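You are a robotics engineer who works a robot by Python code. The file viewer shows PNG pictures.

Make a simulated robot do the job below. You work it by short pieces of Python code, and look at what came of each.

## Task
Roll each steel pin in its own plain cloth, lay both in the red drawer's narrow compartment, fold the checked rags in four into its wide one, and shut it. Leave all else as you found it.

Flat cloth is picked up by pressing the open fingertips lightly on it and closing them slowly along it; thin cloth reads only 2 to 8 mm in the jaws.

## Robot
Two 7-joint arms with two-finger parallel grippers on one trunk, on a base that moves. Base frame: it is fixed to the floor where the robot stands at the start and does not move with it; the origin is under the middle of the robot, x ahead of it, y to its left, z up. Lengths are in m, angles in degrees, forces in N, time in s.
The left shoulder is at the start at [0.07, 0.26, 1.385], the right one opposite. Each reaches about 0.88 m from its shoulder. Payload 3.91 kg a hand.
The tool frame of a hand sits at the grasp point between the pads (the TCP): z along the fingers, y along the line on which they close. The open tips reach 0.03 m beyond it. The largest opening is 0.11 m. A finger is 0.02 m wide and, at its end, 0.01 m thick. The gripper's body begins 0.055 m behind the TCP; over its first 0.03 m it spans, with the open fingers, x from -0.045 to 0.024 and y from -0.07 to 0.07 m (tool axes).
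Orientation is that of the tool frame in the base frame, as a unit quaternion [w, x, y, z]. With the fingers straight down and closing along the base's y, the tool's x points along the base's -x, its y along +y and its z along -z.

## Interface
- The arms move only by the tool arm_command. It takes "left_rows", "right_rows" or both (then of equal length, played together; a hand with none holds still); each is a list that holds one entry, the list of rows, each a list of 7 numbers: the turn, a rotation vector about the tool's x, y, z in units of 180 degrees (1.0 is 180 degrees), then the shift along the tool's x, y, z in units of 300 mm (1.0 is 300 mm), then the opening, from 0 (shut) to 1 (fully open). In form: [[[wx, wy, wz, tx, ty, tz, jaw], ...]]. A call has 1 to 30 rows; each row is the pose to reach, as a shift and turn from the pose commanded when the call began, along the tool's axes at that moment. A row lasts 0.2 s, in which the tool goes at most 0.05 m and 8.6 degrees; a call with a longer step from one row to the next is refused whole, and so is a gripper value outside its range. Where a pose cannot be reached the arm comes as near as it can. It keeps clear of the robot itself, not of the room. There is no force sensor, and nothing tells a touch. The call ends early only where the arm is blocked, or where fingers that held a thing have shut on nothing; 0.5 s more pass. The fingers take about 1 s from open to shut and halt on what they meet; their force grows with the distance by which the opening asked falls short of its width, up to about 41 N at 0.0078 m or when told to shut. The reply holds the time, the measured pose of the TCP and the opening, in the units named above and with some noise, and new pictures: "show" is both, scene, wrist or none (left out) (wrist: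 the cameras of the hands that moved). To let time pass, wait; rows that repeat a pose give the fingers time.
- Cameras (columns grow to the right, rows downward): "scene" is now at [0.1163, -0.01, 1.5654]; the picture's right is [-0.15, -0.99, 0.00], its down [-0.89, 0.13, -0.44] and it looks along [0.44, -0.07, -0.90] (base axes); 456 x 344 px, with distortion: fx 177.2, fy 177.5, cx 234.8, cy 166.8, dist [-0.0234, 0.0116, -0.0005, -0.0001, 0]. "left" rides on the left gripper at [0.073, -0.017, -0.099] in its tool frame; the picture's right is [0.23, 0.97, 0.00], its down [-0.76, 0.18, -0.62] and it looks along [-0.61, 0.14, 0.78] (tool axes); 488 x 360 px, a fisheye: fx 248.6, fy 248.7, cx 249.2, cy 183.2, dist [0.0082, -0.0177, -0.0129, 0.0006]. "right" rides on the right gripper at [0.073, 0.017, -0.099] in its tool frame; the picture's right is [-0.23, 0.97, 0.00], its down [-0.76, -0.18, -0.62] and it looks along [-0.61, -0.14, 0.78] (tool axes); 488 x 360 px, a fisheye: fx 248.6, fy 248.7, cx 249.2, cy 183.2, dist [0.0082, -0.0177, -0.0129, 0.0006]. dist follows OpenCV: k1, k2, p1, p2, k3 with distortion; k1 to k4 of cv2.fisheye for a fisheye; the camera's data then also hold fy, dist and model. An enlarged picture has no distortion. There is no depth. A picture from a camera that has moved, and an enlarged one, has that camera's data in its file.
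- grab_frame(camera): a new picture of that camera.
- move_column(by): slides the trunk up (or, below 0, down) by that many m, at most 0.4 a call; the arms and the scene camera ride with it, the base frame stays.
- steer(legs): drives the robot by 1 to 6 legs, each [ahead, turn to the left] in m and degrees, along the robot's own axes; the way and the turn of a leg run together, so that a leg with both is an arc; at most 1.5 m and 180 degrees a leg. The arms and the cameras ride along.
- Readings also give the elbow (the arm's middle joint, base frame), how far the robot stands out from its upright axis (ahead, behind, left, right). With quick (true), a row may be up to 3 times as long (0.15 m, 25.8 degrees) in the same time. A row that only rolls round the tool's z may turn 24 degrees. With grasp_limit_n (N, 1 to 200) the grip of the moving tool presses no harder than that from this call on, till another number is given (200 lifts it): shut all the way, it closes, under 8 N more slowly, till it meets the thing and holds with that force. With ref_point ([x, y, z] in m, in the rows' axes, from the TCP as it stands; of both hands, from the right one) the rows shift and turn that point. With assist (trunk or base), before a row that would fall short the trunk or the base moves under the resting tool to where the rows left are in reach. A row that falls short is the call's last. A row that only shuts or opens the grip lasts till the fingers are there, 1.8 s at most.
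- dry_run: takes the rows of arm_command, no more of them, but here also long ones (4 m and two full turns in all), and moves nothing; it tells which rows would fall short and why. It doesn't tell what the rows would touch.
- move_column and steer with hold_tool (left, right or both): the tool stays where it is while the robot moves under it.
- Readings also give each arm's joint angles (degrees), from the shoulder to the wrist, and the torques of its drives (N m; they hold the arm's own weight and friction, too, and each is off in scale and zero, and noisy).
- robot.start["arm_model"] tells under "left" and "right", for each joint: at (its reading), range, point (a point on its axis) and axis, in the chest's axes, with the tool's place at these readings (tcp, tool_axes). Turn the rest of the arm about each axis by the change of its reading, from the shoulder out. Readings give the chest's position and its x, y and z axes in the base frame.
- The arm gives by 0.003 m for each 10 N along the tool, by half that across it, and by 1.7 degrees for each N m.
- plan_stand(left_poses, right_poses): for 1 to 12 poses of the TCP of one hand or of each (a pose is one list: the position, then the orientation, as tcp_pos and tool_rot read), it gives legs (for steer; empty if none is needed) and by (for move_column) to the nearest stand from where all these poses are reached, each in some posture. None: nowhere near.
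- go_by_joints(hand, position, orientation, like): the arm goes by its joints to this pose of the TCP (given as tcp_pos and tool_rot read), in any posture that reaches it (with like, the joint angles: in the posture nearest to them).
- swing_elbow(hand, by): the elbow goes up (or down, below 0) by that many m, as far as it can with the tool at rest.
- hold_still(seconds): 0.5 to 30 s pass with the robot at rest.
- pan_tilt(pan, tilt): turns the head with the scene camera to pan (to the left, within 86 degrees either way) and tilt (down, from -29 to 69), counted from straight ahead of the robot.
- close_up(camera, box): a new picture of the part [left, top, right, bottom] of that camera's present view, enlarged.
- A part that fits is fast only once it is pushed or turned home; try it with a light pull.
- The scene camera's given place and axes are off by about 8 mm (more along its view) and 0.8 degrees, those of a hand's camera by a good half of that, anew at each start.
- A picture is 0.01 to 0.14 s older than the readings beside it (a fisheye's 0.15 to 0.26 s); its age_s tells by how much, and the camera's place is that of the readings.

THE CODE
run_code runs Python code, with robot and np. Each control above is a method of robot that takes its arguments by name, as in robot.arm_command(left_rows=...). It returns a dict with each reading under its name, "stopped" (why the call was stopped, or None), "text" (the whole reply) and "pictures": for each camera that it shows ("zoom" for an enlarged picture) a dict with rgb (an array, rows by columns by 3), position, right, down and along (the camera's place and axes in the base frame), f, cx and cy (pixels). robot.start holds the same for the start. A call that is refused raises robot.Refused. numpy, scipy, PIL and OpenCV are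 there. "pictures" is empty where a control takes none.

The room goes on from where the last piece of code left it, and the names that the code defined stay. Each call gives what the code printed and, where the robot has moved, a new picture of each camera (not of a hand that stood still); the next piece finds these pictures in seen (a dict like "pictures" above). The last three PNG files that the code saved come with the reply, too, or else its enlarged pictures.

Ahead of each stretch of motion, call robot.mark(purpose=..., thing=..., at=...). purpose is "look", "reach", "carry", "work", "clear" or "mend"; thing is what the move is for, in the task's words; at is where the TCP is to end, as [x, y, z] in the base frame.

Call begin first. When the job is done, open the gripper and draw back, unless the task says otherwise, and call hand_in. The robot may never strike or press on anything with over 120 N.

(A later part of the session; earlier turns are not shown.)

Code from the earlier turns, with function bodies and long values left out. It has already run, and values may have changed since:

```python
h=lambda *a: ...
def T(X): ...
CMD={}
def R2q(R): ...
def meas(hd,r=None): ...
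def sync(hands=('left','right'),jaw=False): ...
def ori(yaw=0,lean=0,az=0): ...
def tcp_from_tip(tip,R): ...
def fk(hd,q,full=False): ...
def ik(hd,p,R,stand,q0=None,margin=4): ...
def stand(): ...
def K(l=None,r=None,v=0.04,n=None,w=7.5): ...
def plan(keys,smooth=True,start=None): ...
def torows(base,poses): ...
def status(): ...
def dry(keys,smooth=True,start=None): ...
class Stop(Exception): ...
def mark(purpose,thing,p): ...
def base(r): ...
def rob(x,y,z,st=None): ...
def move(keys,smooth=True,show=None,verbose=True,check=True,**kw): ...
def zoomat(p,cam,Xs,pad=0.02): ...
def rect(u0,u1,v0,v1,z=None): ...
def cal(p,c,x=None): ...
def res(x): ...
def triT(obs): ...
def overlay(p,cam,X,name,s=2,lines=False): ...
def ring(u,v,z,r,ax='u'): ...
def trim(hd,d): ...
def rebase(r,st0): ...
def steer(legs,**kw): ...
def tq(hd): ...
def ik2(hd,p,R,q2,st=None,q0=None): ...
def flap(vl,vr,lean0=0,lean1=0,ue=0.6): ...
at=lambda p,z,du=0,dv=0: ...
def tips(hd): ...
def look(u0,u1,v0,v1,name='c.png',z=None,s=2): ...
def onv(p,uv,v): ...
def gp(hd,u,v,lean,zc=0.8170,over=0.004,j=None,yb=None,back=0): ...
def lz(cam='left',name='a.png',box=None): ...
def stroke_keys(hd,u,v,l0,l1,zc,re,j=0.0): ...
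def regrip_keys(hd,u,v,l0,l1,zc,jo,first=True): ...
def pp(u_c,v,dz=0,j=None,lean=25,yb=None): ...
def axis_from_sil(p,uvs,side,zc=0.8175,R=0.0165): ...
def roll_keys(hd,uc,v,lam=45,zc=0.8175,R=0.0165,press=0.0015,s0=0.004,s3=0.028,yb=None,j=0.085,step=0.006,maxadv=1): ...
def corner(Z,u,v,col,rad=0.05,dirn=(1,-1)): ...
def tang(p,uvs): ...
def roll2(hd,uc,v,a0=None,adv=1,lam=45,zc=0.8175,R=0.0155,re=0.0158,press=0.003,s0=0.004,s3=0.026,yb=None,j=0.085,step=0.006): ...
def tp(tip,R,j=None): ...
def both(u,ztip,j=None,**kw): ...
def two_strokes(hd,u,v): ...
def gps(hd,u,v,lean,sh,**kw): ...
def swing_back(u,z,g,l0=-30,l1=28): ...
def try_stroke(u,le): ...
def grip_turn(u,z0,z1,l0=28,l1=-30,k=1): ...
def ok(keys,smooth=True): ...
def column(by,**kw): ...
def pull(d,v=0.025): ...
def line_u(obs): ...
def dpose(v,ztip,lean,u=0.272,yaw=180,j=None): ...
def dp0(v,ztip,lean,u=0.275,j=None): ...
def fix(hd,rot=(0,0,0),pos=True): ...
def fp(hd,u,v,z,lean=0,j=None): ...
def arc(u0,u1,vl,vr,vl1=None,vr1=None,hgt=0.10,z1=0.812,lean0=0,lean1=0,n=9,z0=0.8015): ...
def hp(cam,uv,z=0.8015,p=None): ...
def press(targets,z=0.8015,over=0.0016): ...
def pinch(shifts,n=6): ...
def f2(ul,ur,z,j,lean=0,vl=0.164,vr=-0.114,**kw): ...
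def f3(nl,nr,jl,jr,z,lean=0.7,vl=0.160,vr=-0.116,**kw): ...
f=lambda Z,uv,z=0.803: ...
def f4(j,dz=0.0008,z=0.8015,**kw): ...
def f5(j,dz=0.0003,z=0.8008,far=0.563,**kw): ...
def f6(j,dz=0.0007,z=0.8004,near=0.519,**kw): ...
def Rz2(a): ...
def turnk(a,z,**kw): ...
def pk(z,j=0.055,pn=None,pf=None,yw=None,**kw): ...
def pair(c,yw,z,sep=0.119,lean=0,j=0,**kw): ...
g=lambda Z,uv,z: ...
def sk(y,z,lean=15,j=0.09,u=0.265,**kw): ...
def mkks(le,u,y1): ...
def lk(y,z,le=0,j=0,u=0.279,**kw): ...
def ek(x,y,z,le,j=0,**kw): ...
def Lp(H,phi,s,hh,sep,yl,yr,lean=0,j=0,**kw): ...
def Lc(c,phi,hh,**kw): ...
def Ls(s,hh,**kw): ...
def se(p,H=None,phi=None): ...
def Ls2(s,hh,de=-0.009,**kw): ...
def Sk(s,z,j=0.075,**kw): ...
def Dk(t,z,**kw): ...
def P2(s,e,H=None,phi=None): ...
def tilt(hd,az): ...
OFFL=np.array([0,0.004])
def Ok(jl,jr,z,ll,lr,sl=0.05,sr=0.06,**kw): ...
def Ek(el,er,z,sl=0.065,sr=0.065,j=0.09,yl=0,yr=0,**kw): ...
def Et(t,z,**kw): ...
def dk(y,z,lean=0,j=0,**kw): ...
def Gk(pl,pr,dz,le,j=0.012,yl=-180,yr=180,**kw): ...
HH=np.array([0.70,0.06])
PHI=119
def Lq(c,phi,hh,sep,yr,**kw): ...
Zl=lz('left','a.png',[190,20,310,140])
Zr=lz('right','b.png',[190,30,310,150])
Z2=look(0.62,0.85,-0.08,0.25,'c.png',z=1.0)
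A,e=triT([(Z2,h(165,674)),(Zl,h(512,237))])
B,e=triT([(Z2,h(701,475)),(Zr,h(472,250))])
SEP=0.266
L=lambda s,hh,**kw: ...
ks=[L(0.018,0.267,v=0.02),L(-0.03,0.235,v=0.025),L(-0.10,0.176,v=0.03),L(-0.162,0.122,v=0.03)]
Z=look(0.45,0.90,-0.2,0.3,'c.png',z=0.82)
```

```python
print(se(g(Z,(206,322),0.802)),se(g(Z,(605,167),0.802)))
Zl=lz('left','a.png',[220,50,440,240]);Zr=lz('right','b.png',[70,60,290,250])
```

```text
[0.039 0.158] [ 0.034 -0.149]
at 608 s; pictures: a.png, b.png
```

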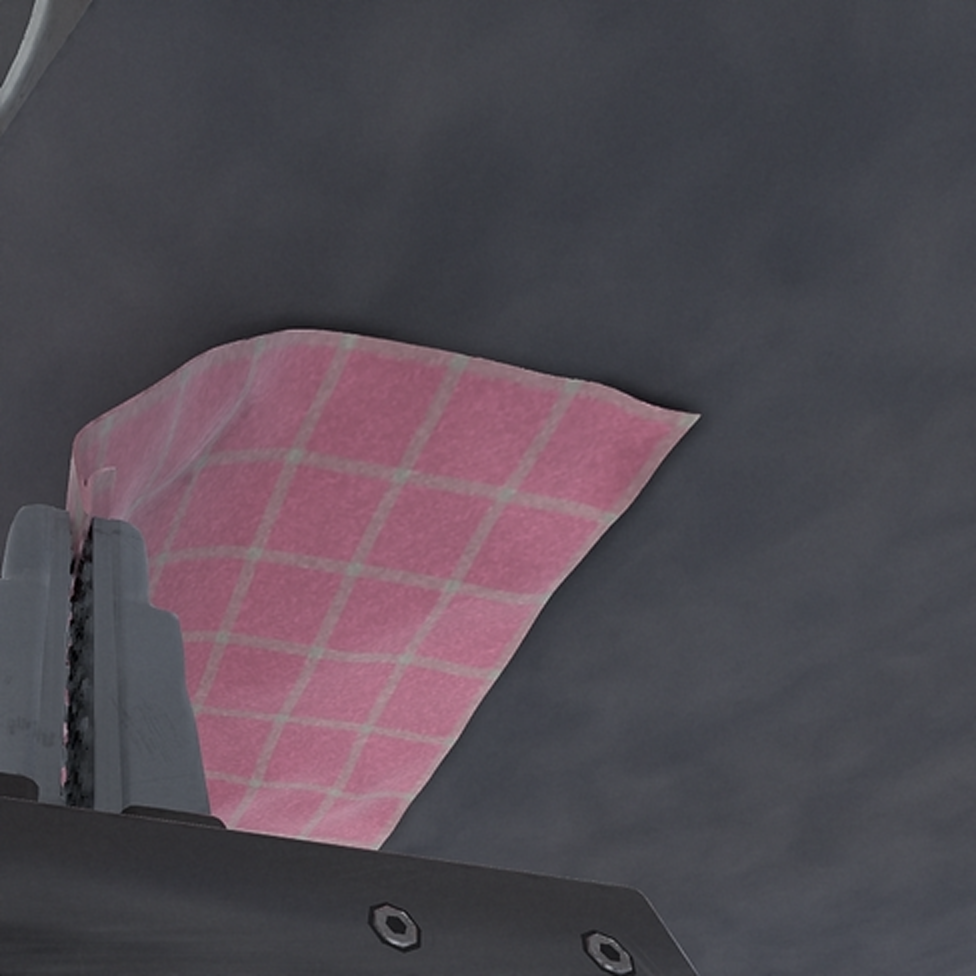

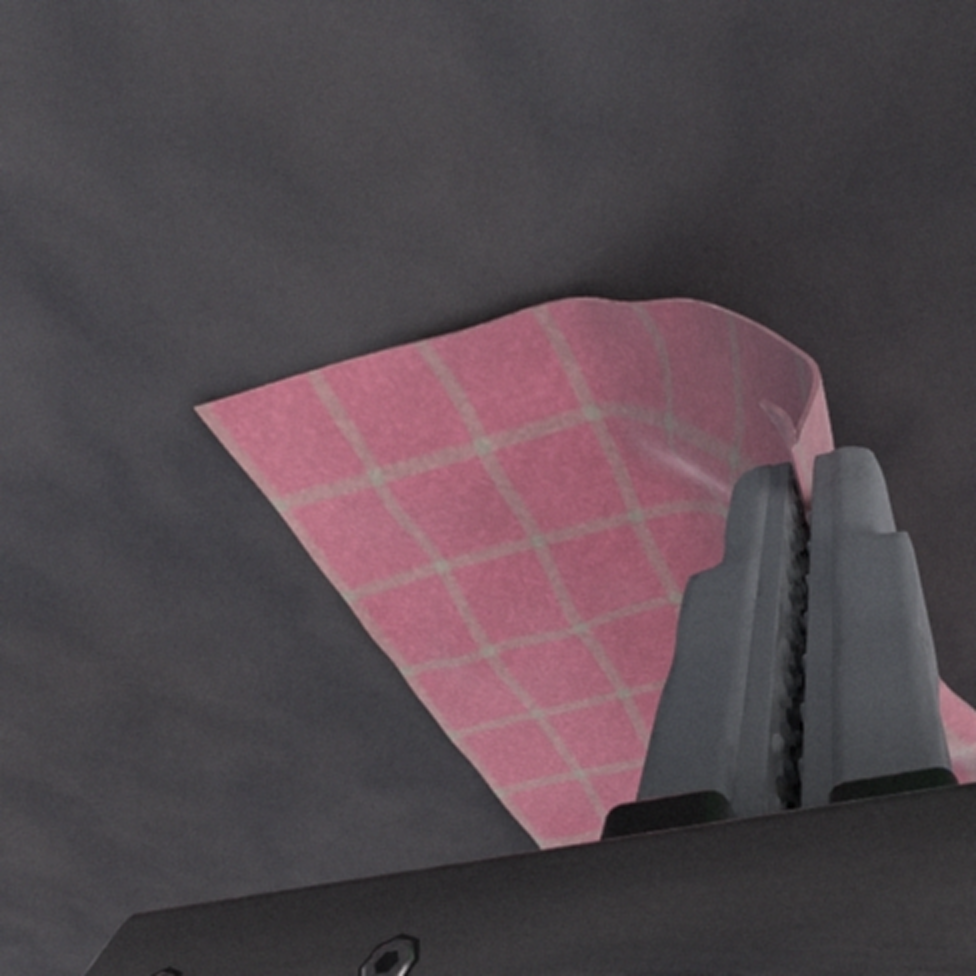

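```python
for uv in [(699,415),(575,383),(460,358),(348,337),(612,518),(507,494),(403,476),(294,457)]: print('L',uv,se(g(Zl,uv,0.802)))
for uv in [(195,408),(318,373),(425,343),(540,310),(277,503),(375,476),(483,445),(593,412)]: print('R',uv,se(g(Zr,uv,0.802)))
print(triT([(Z,h(206,322)),(Zl,h(699,415))]),triT([(Z,h(605,167)),(Zr,h(195,408))]))
```

```text
L (699, 415) [0.04  0.159]
L (575, 383) [-0.007  0.159]
L (460, 358) [-0.047  0.159]
L (348, 337) [-0.085  0.157]
L (612, 518) [0.036 0.12 ]
L (507, 494) [-0.008  0.12 ]
L (403, 476) [-0.046  0.118]
L (294, 457) [-0.086  0.116]
R (195, 408) [ 0.038 -0.147]
R (318, 373) [-0.006 -0.147]
R (425, 343) [-0.043 -0.148]
R (540, 310) [-0.08  -0.149]
R (277, 503) [ 0.035 -0.111]
R (375, 476) [-0.004 -0.112]
R (483, 445) [-0.044 -0.114]
R (593, 412) [-0.083 -0.116]
(array([0.6541, 0.2166, 0.8064]), [0.0006, 0.0006]) (array([ 0.8005, -0.0529,  0.8059]), [0.0008, 0.0008])
at 608 s; pictures: none, as the robot has not moved
```

```python
def L2(s,hh,de=0.0,ll=0,lr=0,jl=0,jr=0,sr=None,**kw):
    sr=s if sr is None else sr
    return K(l=tp((*P2(s+jl/2,SEP/2+de),0.8005+hh),ori(PHI-180,ll,PHI-90),jl),r=tp((*P2(sr+jr/2,-SEP/2+de),0.8005+hh),ori(PHI,lr,PHI-90),jr),**kw)
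ks=[L2(-0.116,0.120,0.002,v=0.025),L2(-0.074,0.098,0.004,v=0.025),L2(-0.039,0.062,0.006,0.5,0.3,v=0.025),L2(-0.016,0.024,0.007,1,0.6,v=0.02),L2(-0.007,0.009,0.007,1,0.6,v=0.012)]
print(ok(ks))
mark('work','pink checked rag: first fold',ks[-1]['left'][0])
move(ks)
print(tilt('left',PHI-90),tilt('right',PHI-90))
Z=look(0.45,0.90,-0.2,0.3,'c.png',z=0.82)
Zl=lz('left','a.png',[130,20,370,220]);Zr=lz('right','b.png',[120,20,360,220])
```

```text
True
 left: p[0.6263 0.1748 0.8381] err[ 0.8 -4.  -1.4] 0.6deg gap 0.0025 q[80.0, 16.6, -126.0, 99.3, -52.8, -16.3, 118.1] el[0.65 0.36 1.25]
 right: p[ 0.7558 -0.0534  0.8377] err[ 1.1  0.4 -1.8] 0.4deg gap 0.0022 q[75.4, -9.6, -126.1, 39.0, -56.0, 15.2, 20.7] el[ 0.56 -0.15  1.22]
 t 611.3 stand [ 0.1714  0.0804 -8.1078  1.3285]
0.9023793899691801 0.5834533596184565
at 611 s; pictures: scene, right, left, c.png, a.png, b.png
```

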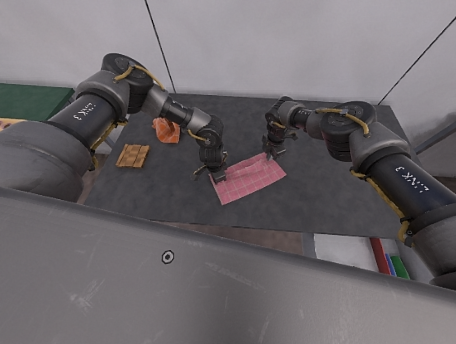

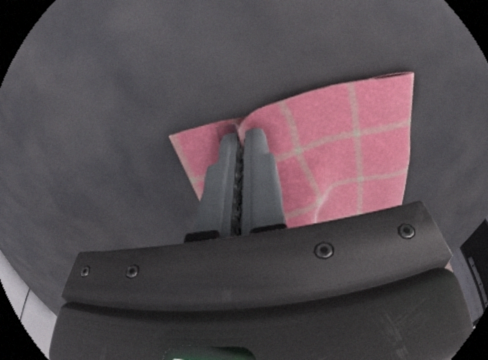

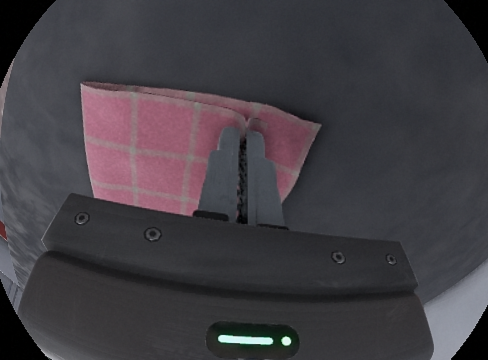

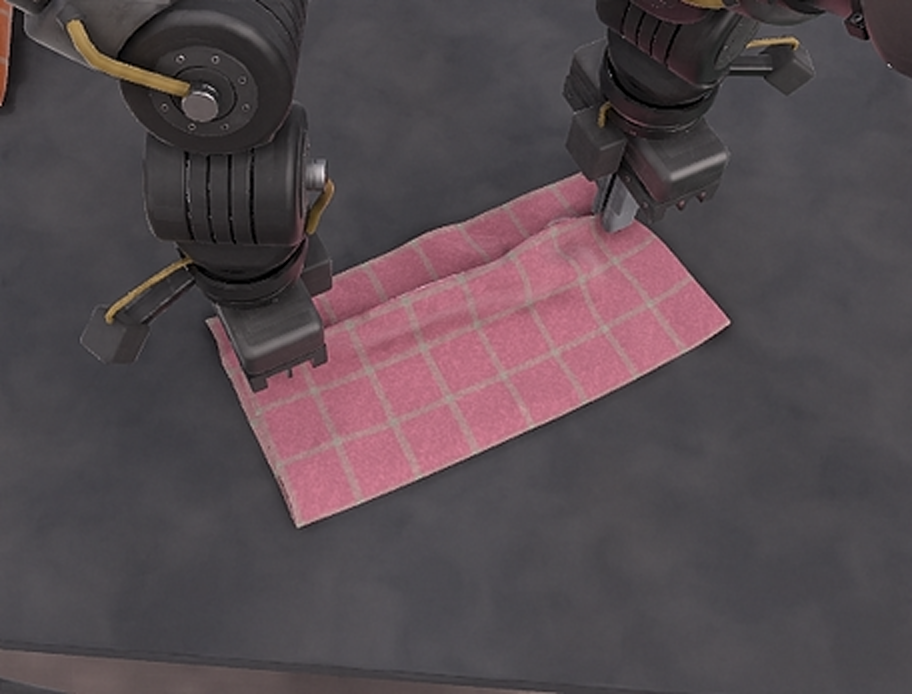

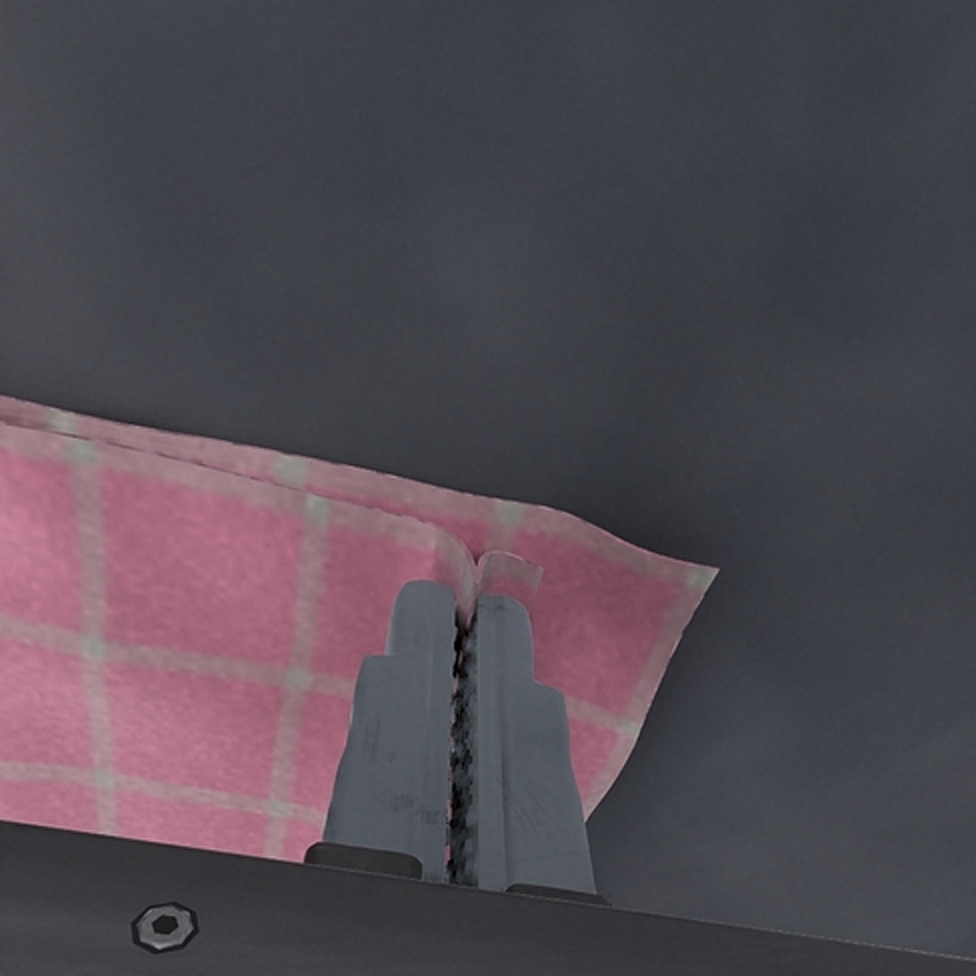

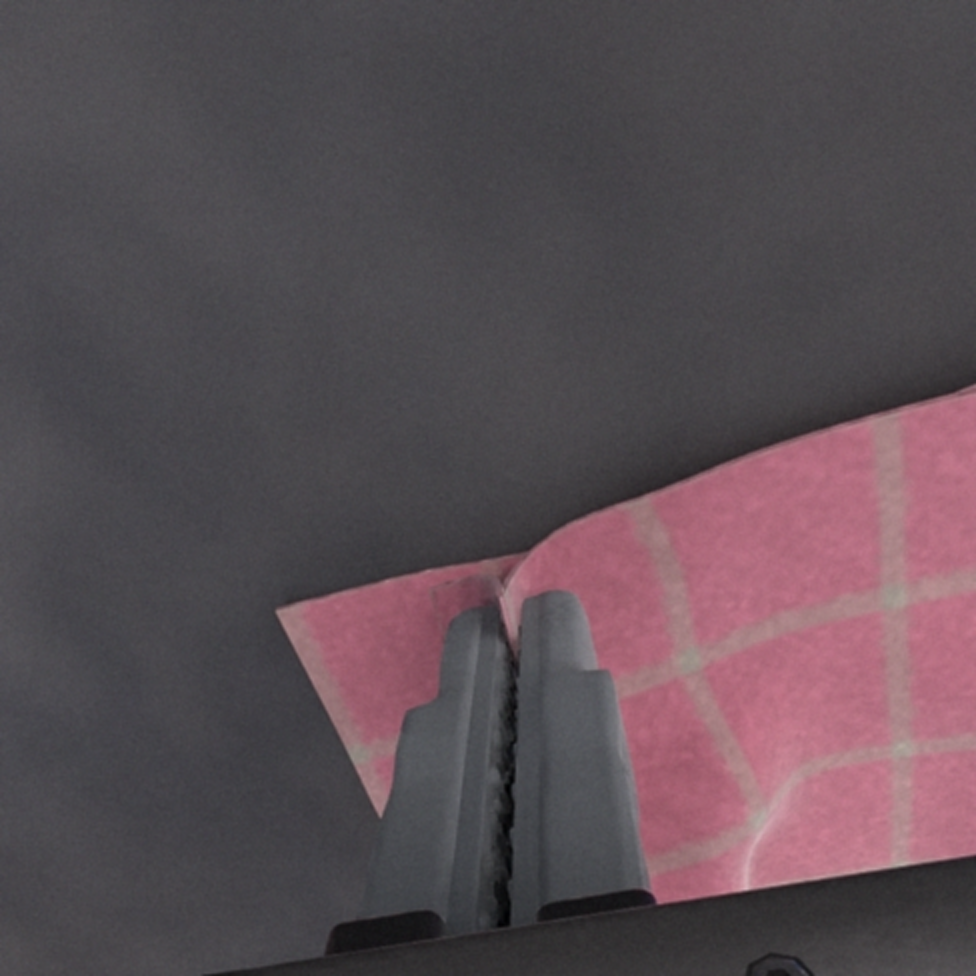

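```python
for uv,z in [((719,569),.802),((507,512),.802),((290,468),.802),((62,420),.802),((317,508),.807),((85,455),.806),((297,678),.807),((543,568),.808)]: print('L',uv,se(g(Zl,uv,z)))
for uv,z in [((276,610),.802),((643,505),.808),((888,420),.806),((690,660),.808),((893,597),.806)]: print('R',uv,se(g(Zr,uv,z)))
for uv in [(297,526),(731,322),(530,428)]: print(se(g(Z,uv,0.803)))
for hd_ in ('left','right'):
    p,R=meas(hd_)[:2];t_=p+R.apply([0,0,0.03]);print(hd_,t_,se(t_))
```

```text
L (719, 569) [0.038 0.157]
L (507, 512) [-0.005  0.16 ]
L (290, 468) [-0.044  0.159]
L (62, 420) [-0.081  0.159]
L (317, 508) [-0.038  0.156]
L (85, 455) [-0.076  0.155]
L (297, 678) [-0.039  0.12 ]
L (543, 568) [0.004 0.153]
R (276, 610) [ 0.041 -0.141]
R (643, 505) [-0.03  -0.147]
R (888, 420) [-0.07  -0.151]
R (690, 660) [-0.034 -0.116]
R (893, 597) [-0.073 -0.119]
[-0.117  0.158]
[-0.111 -0.16 ]
[-0.121 -0.002]
left [0.6269 0.1747 0.8081] [-0.008  0.136]
right [ 0.756  -0.053   0.8077] [-0.006 -0.126]
at 611 s; pictures: none, as the robot has not moved
```

```python
mark('work','pink checked rag: lay the hem flat',L2(-0.007,-0.0005,0.007)['left'][0])
move([L2(-0.007,-0.0005,0.007,1,0.6,sr=-0.009,v=0.005)],check=False)
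print(tilt('left',PHI-90),tilt('right',PHI-90))
```

```text
left: p[0.6254 0.1738 0.8328] err[-0.1 -5.   2.8] 0.4deg gap 0.0022 q[78.4, 16.7, -124.5, 97.9, -53.8, -16.8, 116.9] el[0.64 0.36 1.24]
 right: p[ 0.7541 -0.0538  0.8327] err[1.1 0.9 2.7] 0.2deg gap 0.0022 q[74.6, -9.7, -126.4, 38.1, -55.4, 15.1, 20.5] el[ 0.56 -0.15  1.21]
 t 612.2 stand [ 0.1695  0.0807 -8.1023  1.3287]
0.9752053187641342 0.7982346563888528
at 612 s; pictures: scene, right, left
```

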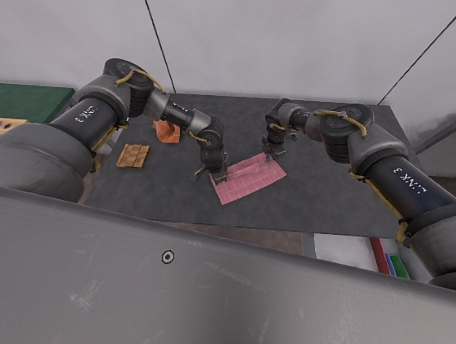

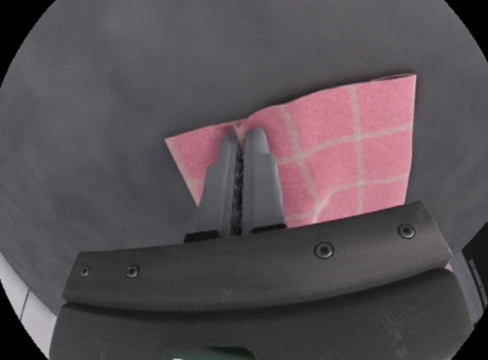

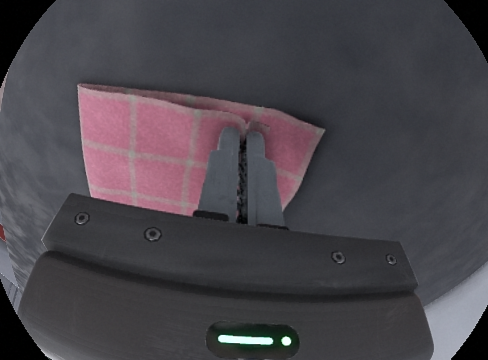

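```python
move([L2(-0.007,-0.0005,0.007,1,0.6,jl=0.044,jr=0.044,sr=-0.009,n=10)],smooth=False,check=False)
Z=look(0.55,0.85,-0.14,0.27,'c.png',z=0.81)
Zl=lz('left','a.png',[130,20,370,220]);Zr=lz('right','b.png',[120,20,360,220])
```

```text
left: p[0.6424 0.183  0.8328] err[-2.3 -6.5  2.8] 0.7deg gap 0.0443 q[78.8, 18.1, -124.2, 95.0, -53.1, -13.9, 112.8] el[0.64 0.37 1.24]
 right: p[ 0.7715 -0.045   0.8326] err[-0.7 -0.9  2.6] 0.2deg gap 0.0437 q[71.1, -18.4, -140.1, 20.0, -52.6, 31.1, 20.1] el[ 0.55 -0.1   1.19]
 t 614.4 stand [ 0.1685  0.0801 -8.115   1.3283]
at 614 s; pictures: scene, right, left, c.png, a.png, b.png
```

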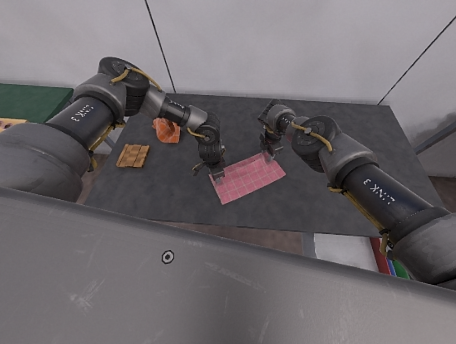

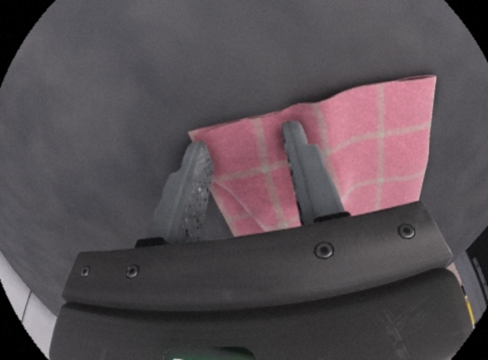

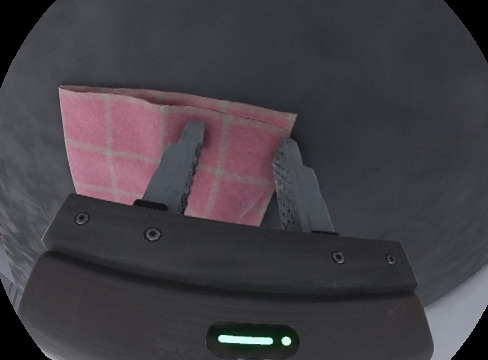

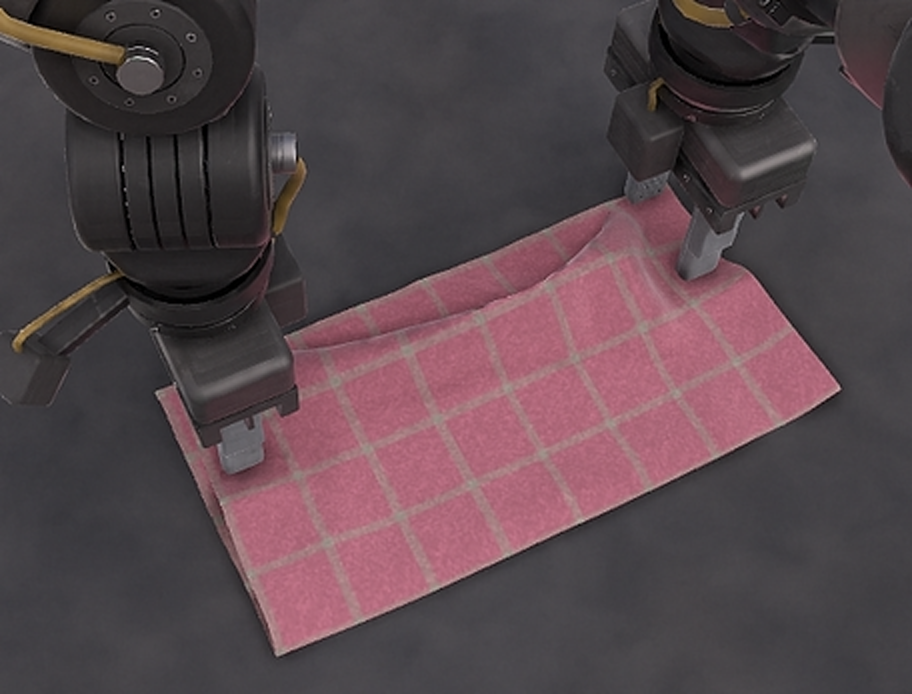

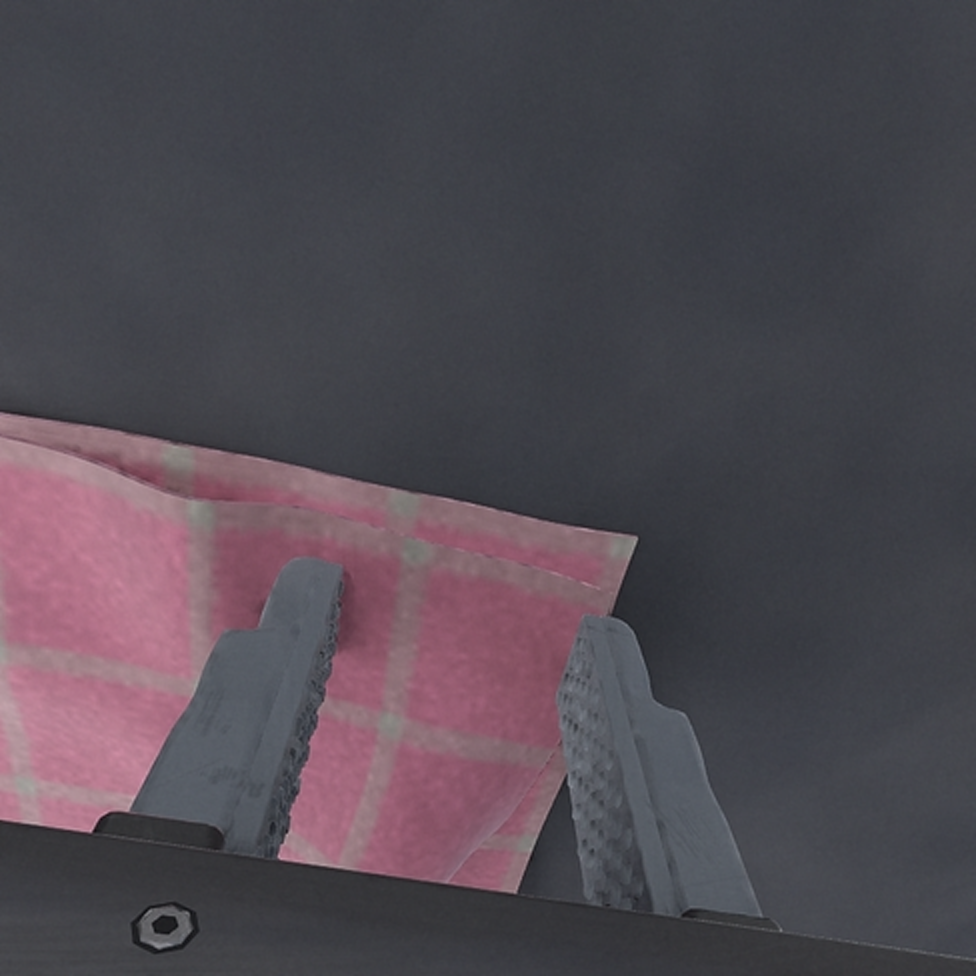

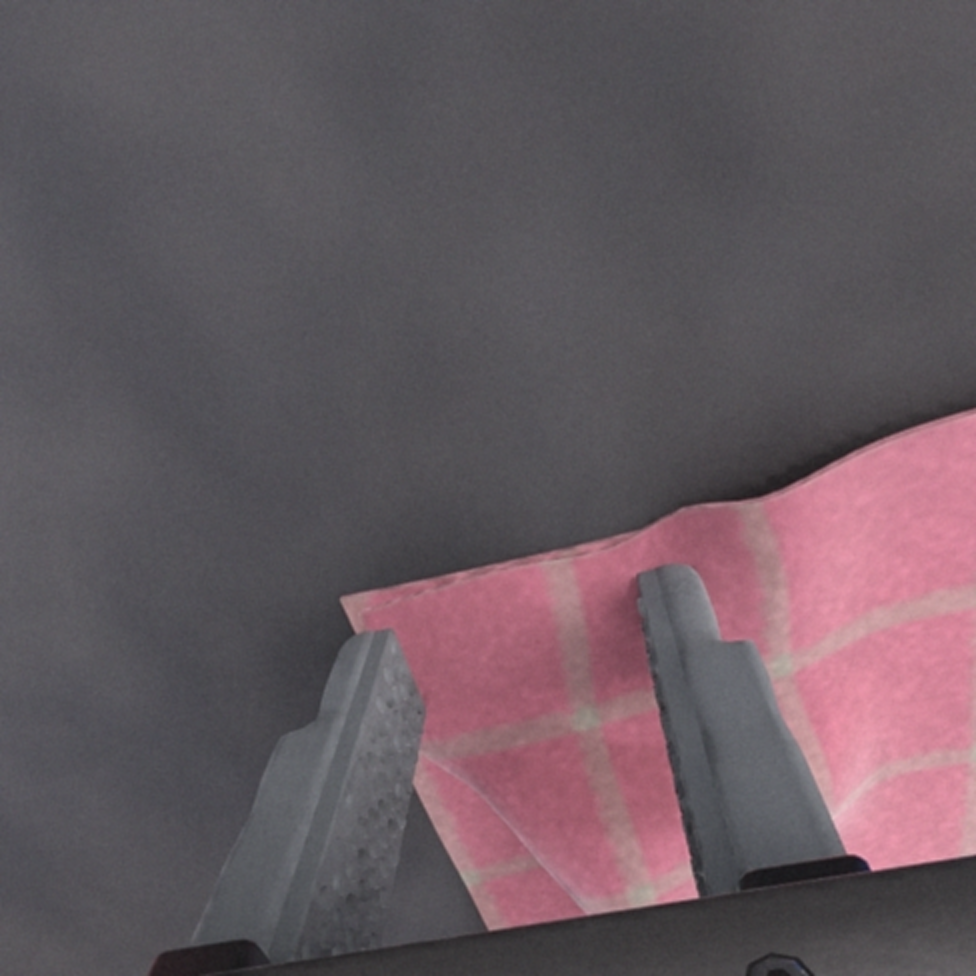

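```python
k=L2(-0.010,0.05,0.007,0,0,jl=0.05,jr=0.05,sr=-0.02,v=0.025)
mark('clear','pink checked rag',k['left'][0])
move([L2(-0.007,0.010,0.007,1,0.6,jl=0.044,jr=0.044,sr=-0.009,v=0.006),k])
Z=look(0.55,0.85,-0.14,0.27,'c.png',z=0.81)
Zl=lz('left','a.png',[130,20,370,220]);Zr=lz('right','b.png',[120,20,360,220])
```

```text
left: p[0.6459 0.1852 0.8785] err[ 0.7 -4.5 -2. ] 0.1deg gap 0.0505 q[84.9, 19.6, -123.3, 101.8, -56.5, -11.6, 117.4] el[0.65 0.38 1.28]
 right: p[ 0.7666 -0.0482  0.878 ] err[ 1.2 -0.4 -2.5] 0.6deg gap 0.0502 q[80.1, -9.7, -124.6, 41.3, -59.5, 17.4, 21.7] el[ 0.57 -0.15  1.25]
 t 616.5 stand [ 0.1716  0.0806 -8.115   1.3261]
at 617 s; pictures: scene, right, left, c.png, a.png, b.png
```

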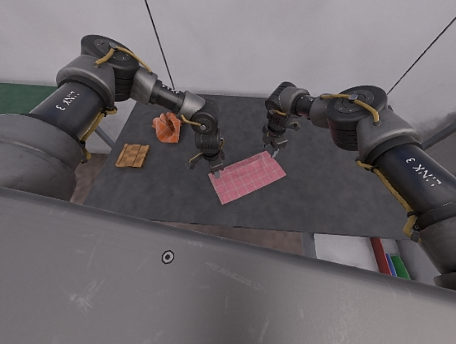

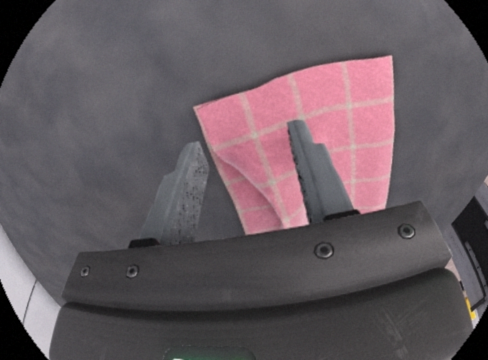

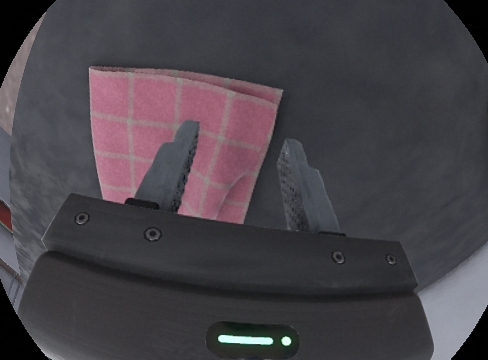

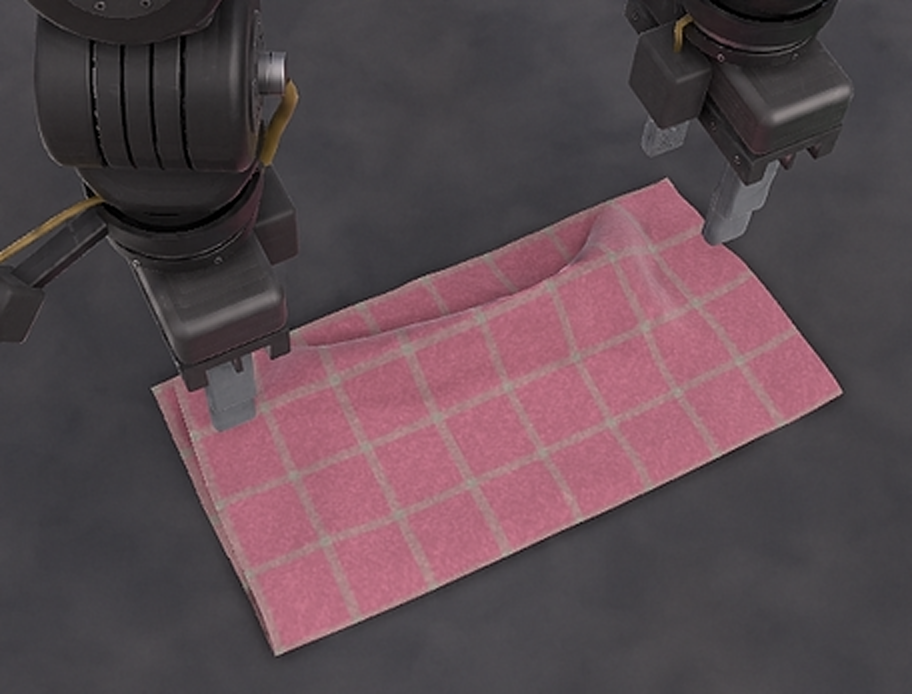

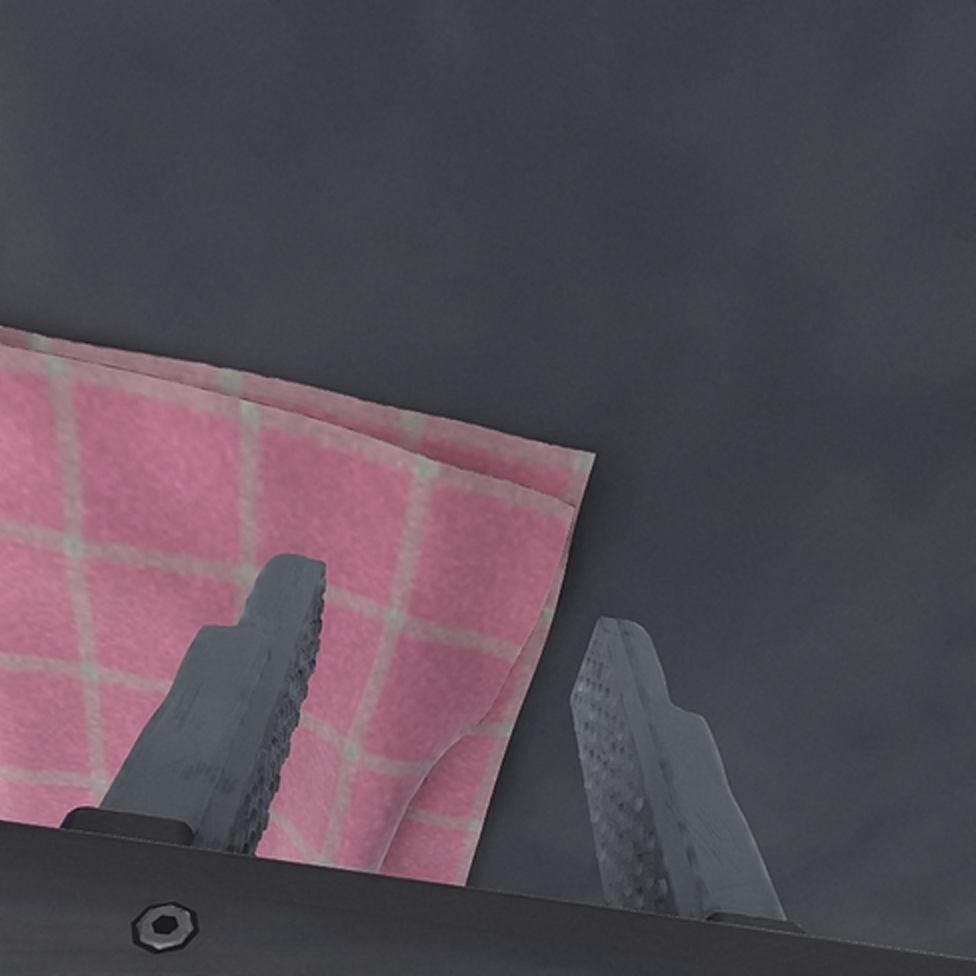

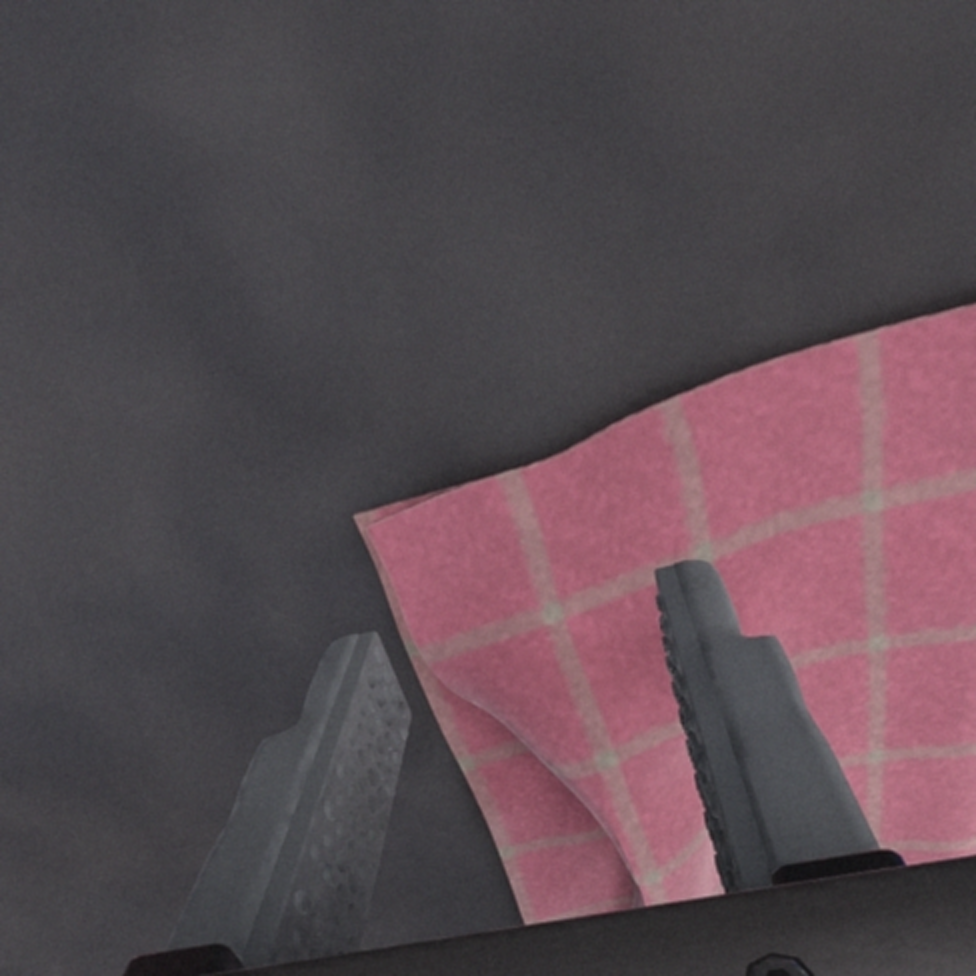

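```python
for uv,z in [((573,508),.804),((595,453),.802)]: print('L',uv,se(g(Zl,uv,z)))
for uv,z in [((366,524),.804),((354,514),.802)]: print('R',uv,se(g(Zr,uv,z)))
def E2(el,er,z,sl=0.020,sr=0.022,j=0.012,**kw):
    return K(l=tp((*(P2(sl,el)+OFFL),z),ori(PHI-180),j),r=tp((*P2(sr,er),z),ori(PHI),j),**kw)
k=E2(0.128,-0.125,0.812,n=4)
mark('mend','pink checked rag: pull the tucked hem out',k['left'][0])
move([k])
press({'left':P2(0.020,0.128)+OFFL,'right':P2(0.022,-0.125)},z=0.8028,over=0.0018)
zl=CMD['left'][0][2];zr=CMD['right'][0][2]
ee=np.r_[P2(0,1)-P2(0,0),0]
move([K(l=(CMD['left'][0]+ee*0.014,),r=(CMD['right'][0]-ee*0.009,),n=5)],check=False)
Z=look(0.55,0.85,-0.14,0.27,'c.png',z=0.81)
Zl=lz('left','a.png',[130,20,370,220]);Zr=lz('right','b.png',[120,20,360,220])
```

```text
L (573, 508) [0.036 0.15 ]
L (595, 453) [0.039 0.163]
R (366, 524) [ 0.042 -0.141]
R (354, 514) [ 0.044 -0.143]
 left: p[0.6563 0.1812 0.8407] err[ 0.9 -4.4 -1.3] 0.1deg gap 0.0118 q[80.0, 17.9, -124.0, 93.5, -53.4, -11.6, 111.9] el[0.65 0.37 1.25]
 right: p[ 0.7787 -0.0388  0.8395] err[-1.2 -0.2 -2.5] 0.7deg gap 0.0124 q[71.8, -19.9, -147.5, 19.5, -48.4, 37.8, 26.3] el[ 0.55 -0.09  1.2 ]
 t 618.5 stand [ 0.1714  0.0803 -8.1078  1.3291]
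  >> ['right hand out of reach, approached as far as the arm can: row 1 (row 1: joint 3 at its end (1 is at the shoulder); short by 0.005 m and 0.0 degrees)']
STOPPED None
 left: p[0.6566 0.1814 0.8355] err[ 1.2 -4.3  3.2] 0.1deg gap 0.0118 q[79.4, 17.7, -124.1, 92.7, -53.0, -11.7, 111.3] el[0.64 0.37 1.24]
 right: p[ 0.7789 -0.0377  0.8404] err[-1.   0.9  6.9] 0.7deg gap 0.0124 q[71.9, -20.0, -147.5, 19.5, -48.5, 37.8, 26.3] el[ 0.55 -0.09  1.2 ]
 t 619.8 stand [ 0.1716  0.0804 -8.1095  1.3291]
Traceback (most recent call last):
  File "code204", line 8, in <module>
    press({'left':P2(0.020,0.128)+OFFL,'right':P2(0.022,-0.125)},z=0.8028,over=0.0018)
    ~~~~~^^^^^^^^^^^^^^^^^^^^^^^^^^^^^^^^^^^^^^^^^^^^^^^^^^^^^^^^^^^^^^^^^^^^^^^^^^^^^
  File "code92", line 10, in press
    move([mk(0.004),mk(0)],verbose=False,check=False)
    ~~~~^^^^^^^^^^^^^^^^^^^^^^^^^^^^^^^^^^^^^^^^^^^^^
  File "code11", line 20, in move
    print('STOPPED',r['stopped']);status();sync(list(out));raise Stop(r['stopped'])
                                                           ^^^^^^^^^^^^^^^^^^^^^^^^
Stop: None
at 620 s; pictures: scene, right, left
```

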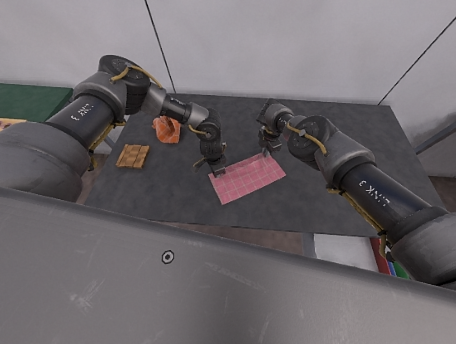

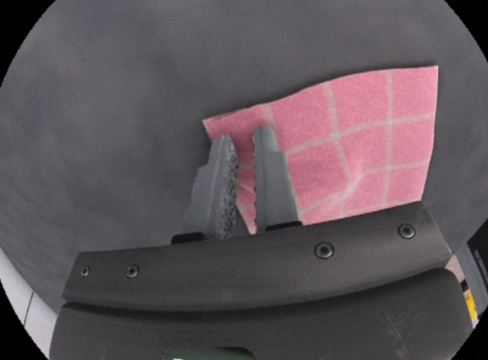

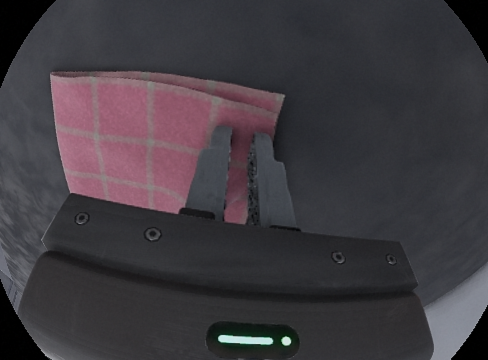

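```python
def E3(el,er,zl,zr,sl=0.020,sr=0.012,j=0.012,**kw):
    return K(l=tp((*(P2(sl,el)+OFFL),zl),ori(PHI-180),j),r=tp((*P2(sr,er),zr),ori(PHI,1,PHI-90),j),**kw)
ks=[E3(0.128,-0.125,0.8065,0.8075,v=0.008),E3(0.128,-0.125,0.8022,0.8030,v=0.005)]
ks2=[E3(0.142,-0.134,0.8022,0.8030,n=5)]
print(ok(ks+ks2))
move(ks)
move(ks2,check=False)
Z=look(0.55,0.85,-0.14,0.27,'c.png',z=0.81)
Zl=lz('left','a.png',[130,20,370,220]);Zr=lz('right','b.png',[120,20,360,220])
```

```text
True
 left: p[0.6551 0.1857 0.8331] err[-0.3  0.1  0.9] 0.2deg gap 0.0118 q[79.3, 18.4, -124.2, 93.2, -52.7, -12.1, 111.0] el[0.64 0.37 1.24]
 right: p[ 0.7706 -0.0444  0.8338] err[-0.  -0.7  0.8] 0.4deg gap 0.0124 q[72.5, -15.9, -133.2, 25.0, -54.7, 24.6, 18.3] el[ 0.55 -0.11  1.2 ]
 t 620.8 stand [ 0.1711  0.0805 -8.115   1.3279]
 left: p[0.6491 0.1974 0.8332] err[ 0.5 -0.5  1. ] 0.3deg gap 0.0118 q[79.3, 20.2, -124.5, 95.4, -52.5, -13.4, 110.9] el[0.64 0.38 1.24]
 right: p[ 0.7747 -0.0522  0.8334] err[-0.3 -0.6  0.4] 0.5deg gap 0.0124 q[72.2, -16.1, -135.5, 23.0, -53.8, 27.1, 18.1] el[ 0.55 -0.11  1.2 ]
 t 622.1 stand [ 0.1713  0.0802 -8.115   1.3278]
at 622 s; pictures: scene, right, left, c.png, a.png, b.png
```

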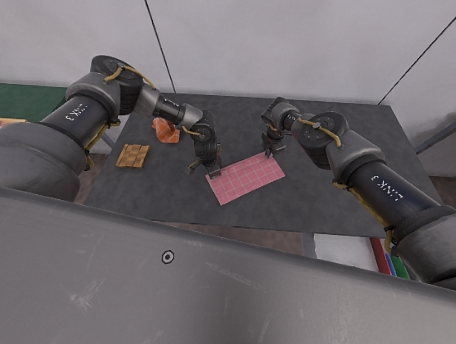

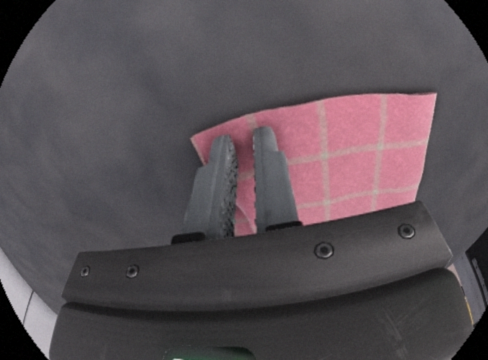

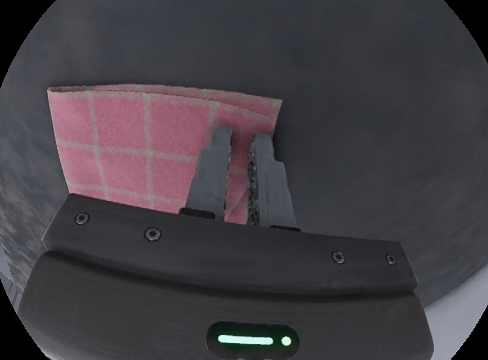

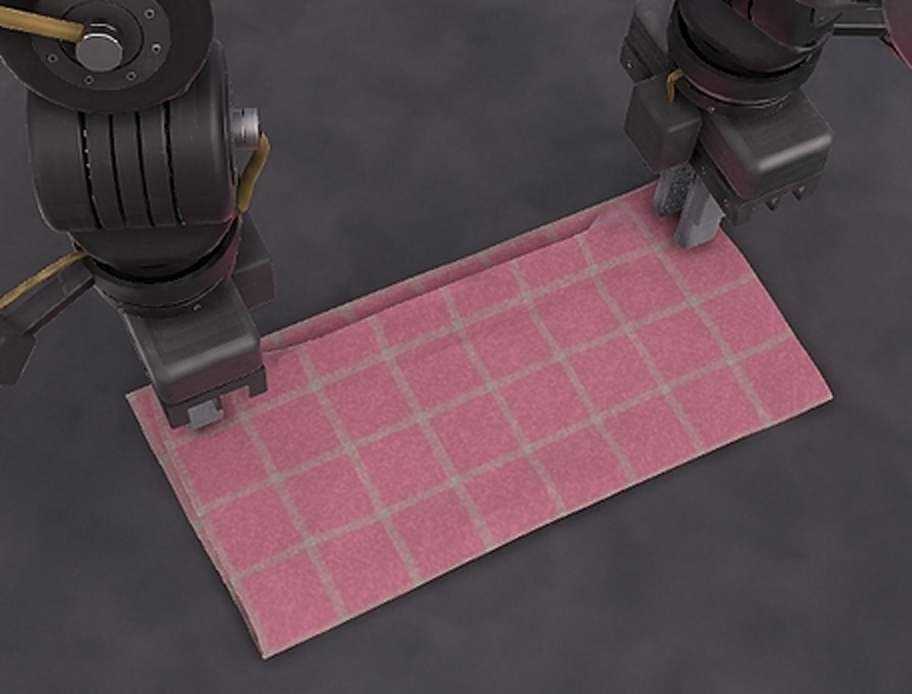

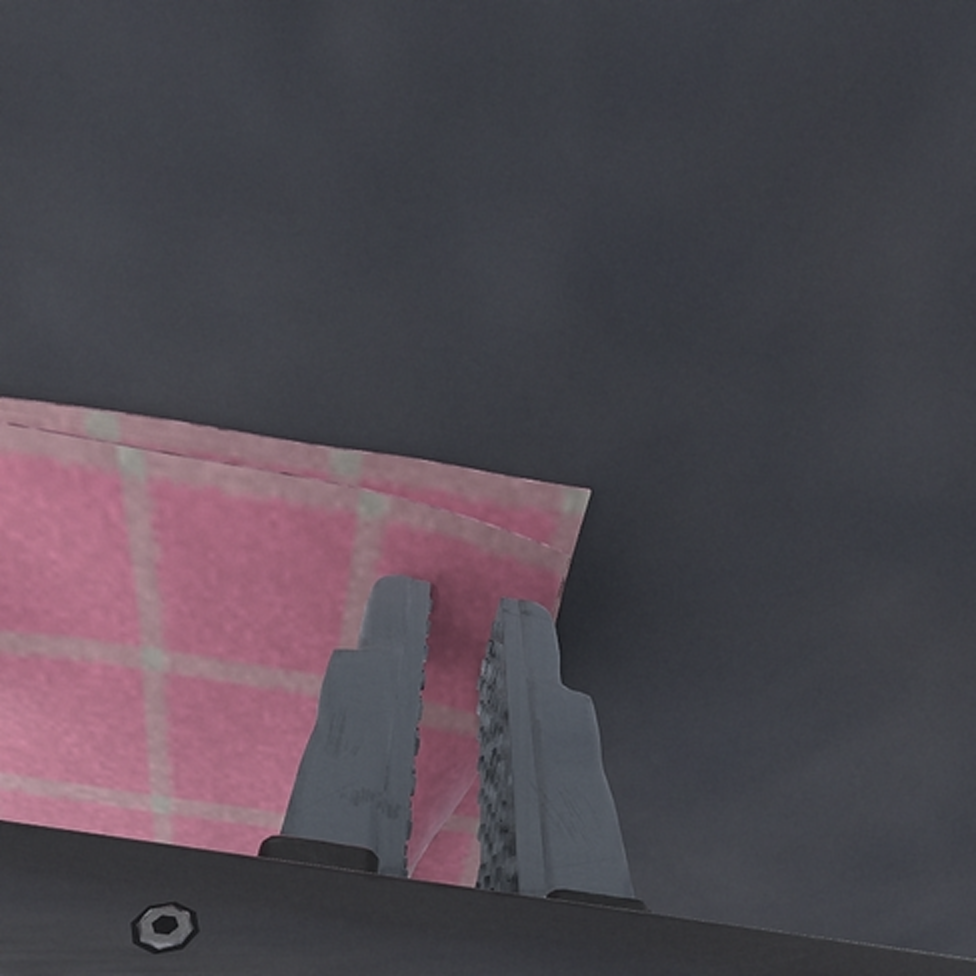

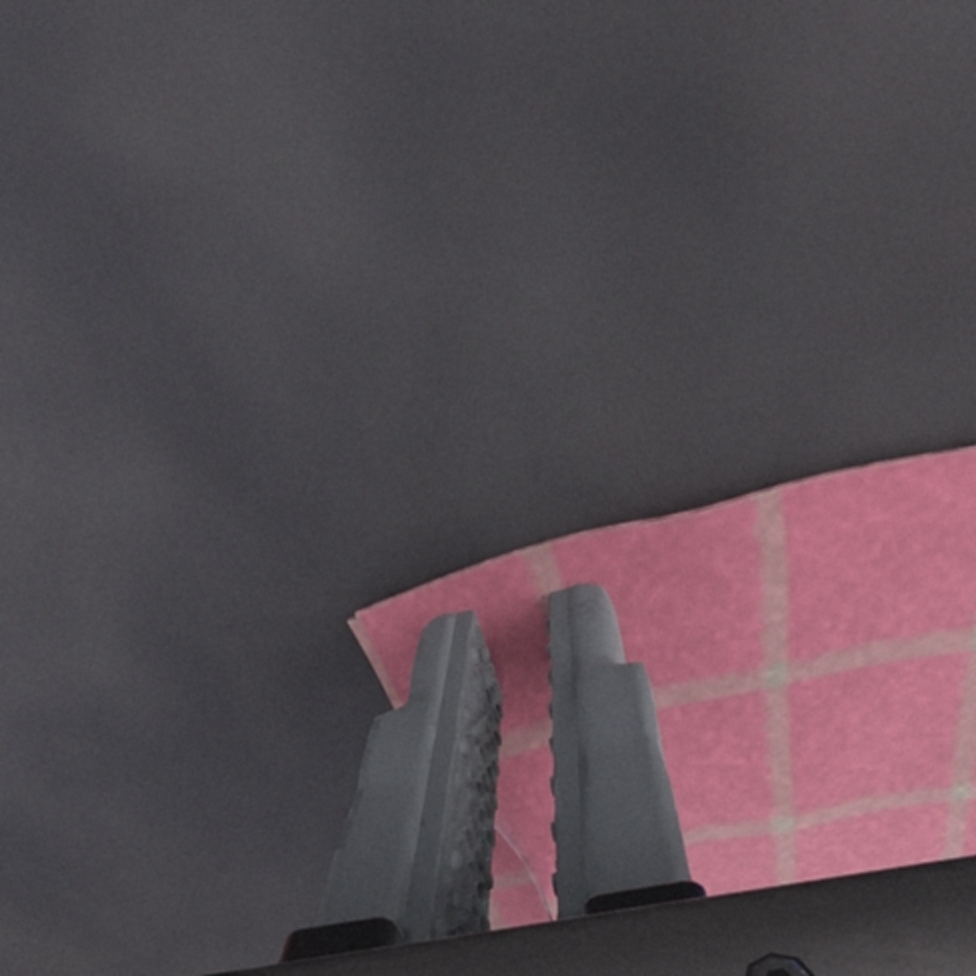

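```python
ks=[E3(0.146,-0.138,0.8022,0.8030,n=2),E3(0.144,-0.137,0.808,0.809,n=3),E3(0.135,-0.13,0.86,0.86,sl=0.02,sr=0.0,j=0.035,v=0.03)]
move(ks,check=False)
Z=look(0.55,0.85,-0.14,0.27,'c.png',z=0.81)
Zl=lz('left','a.png',[130,20,370,220]);Zr=lz('right','b.png',[120,20,360,220])
```

```text
left: p[0.6511 0.1917 0.8894] err[-0.9 -0.  -0.6] 0.2deg gap 0.0347 q[85.9, 20.9, -122.9, 102.4, -56.8, -10.7, 116.5] el[0.65 0.39 1.29]
 right: p[ 0.7629 -0.0543  0.8898] err[ 0.3 -0.3 -0.2] 0.3deg gap 0.0353 q[81.1, -6.0, -119.8, 47.7, -61.1, 11.7, 21.8] el[ 0.58 -0.17  1.26]
 t 624.6 stand [ 0.1719  0.0807 -8.115   1.3287]
at 625 s; pictures: scene, right, left, c.png, a.png, b.png
```

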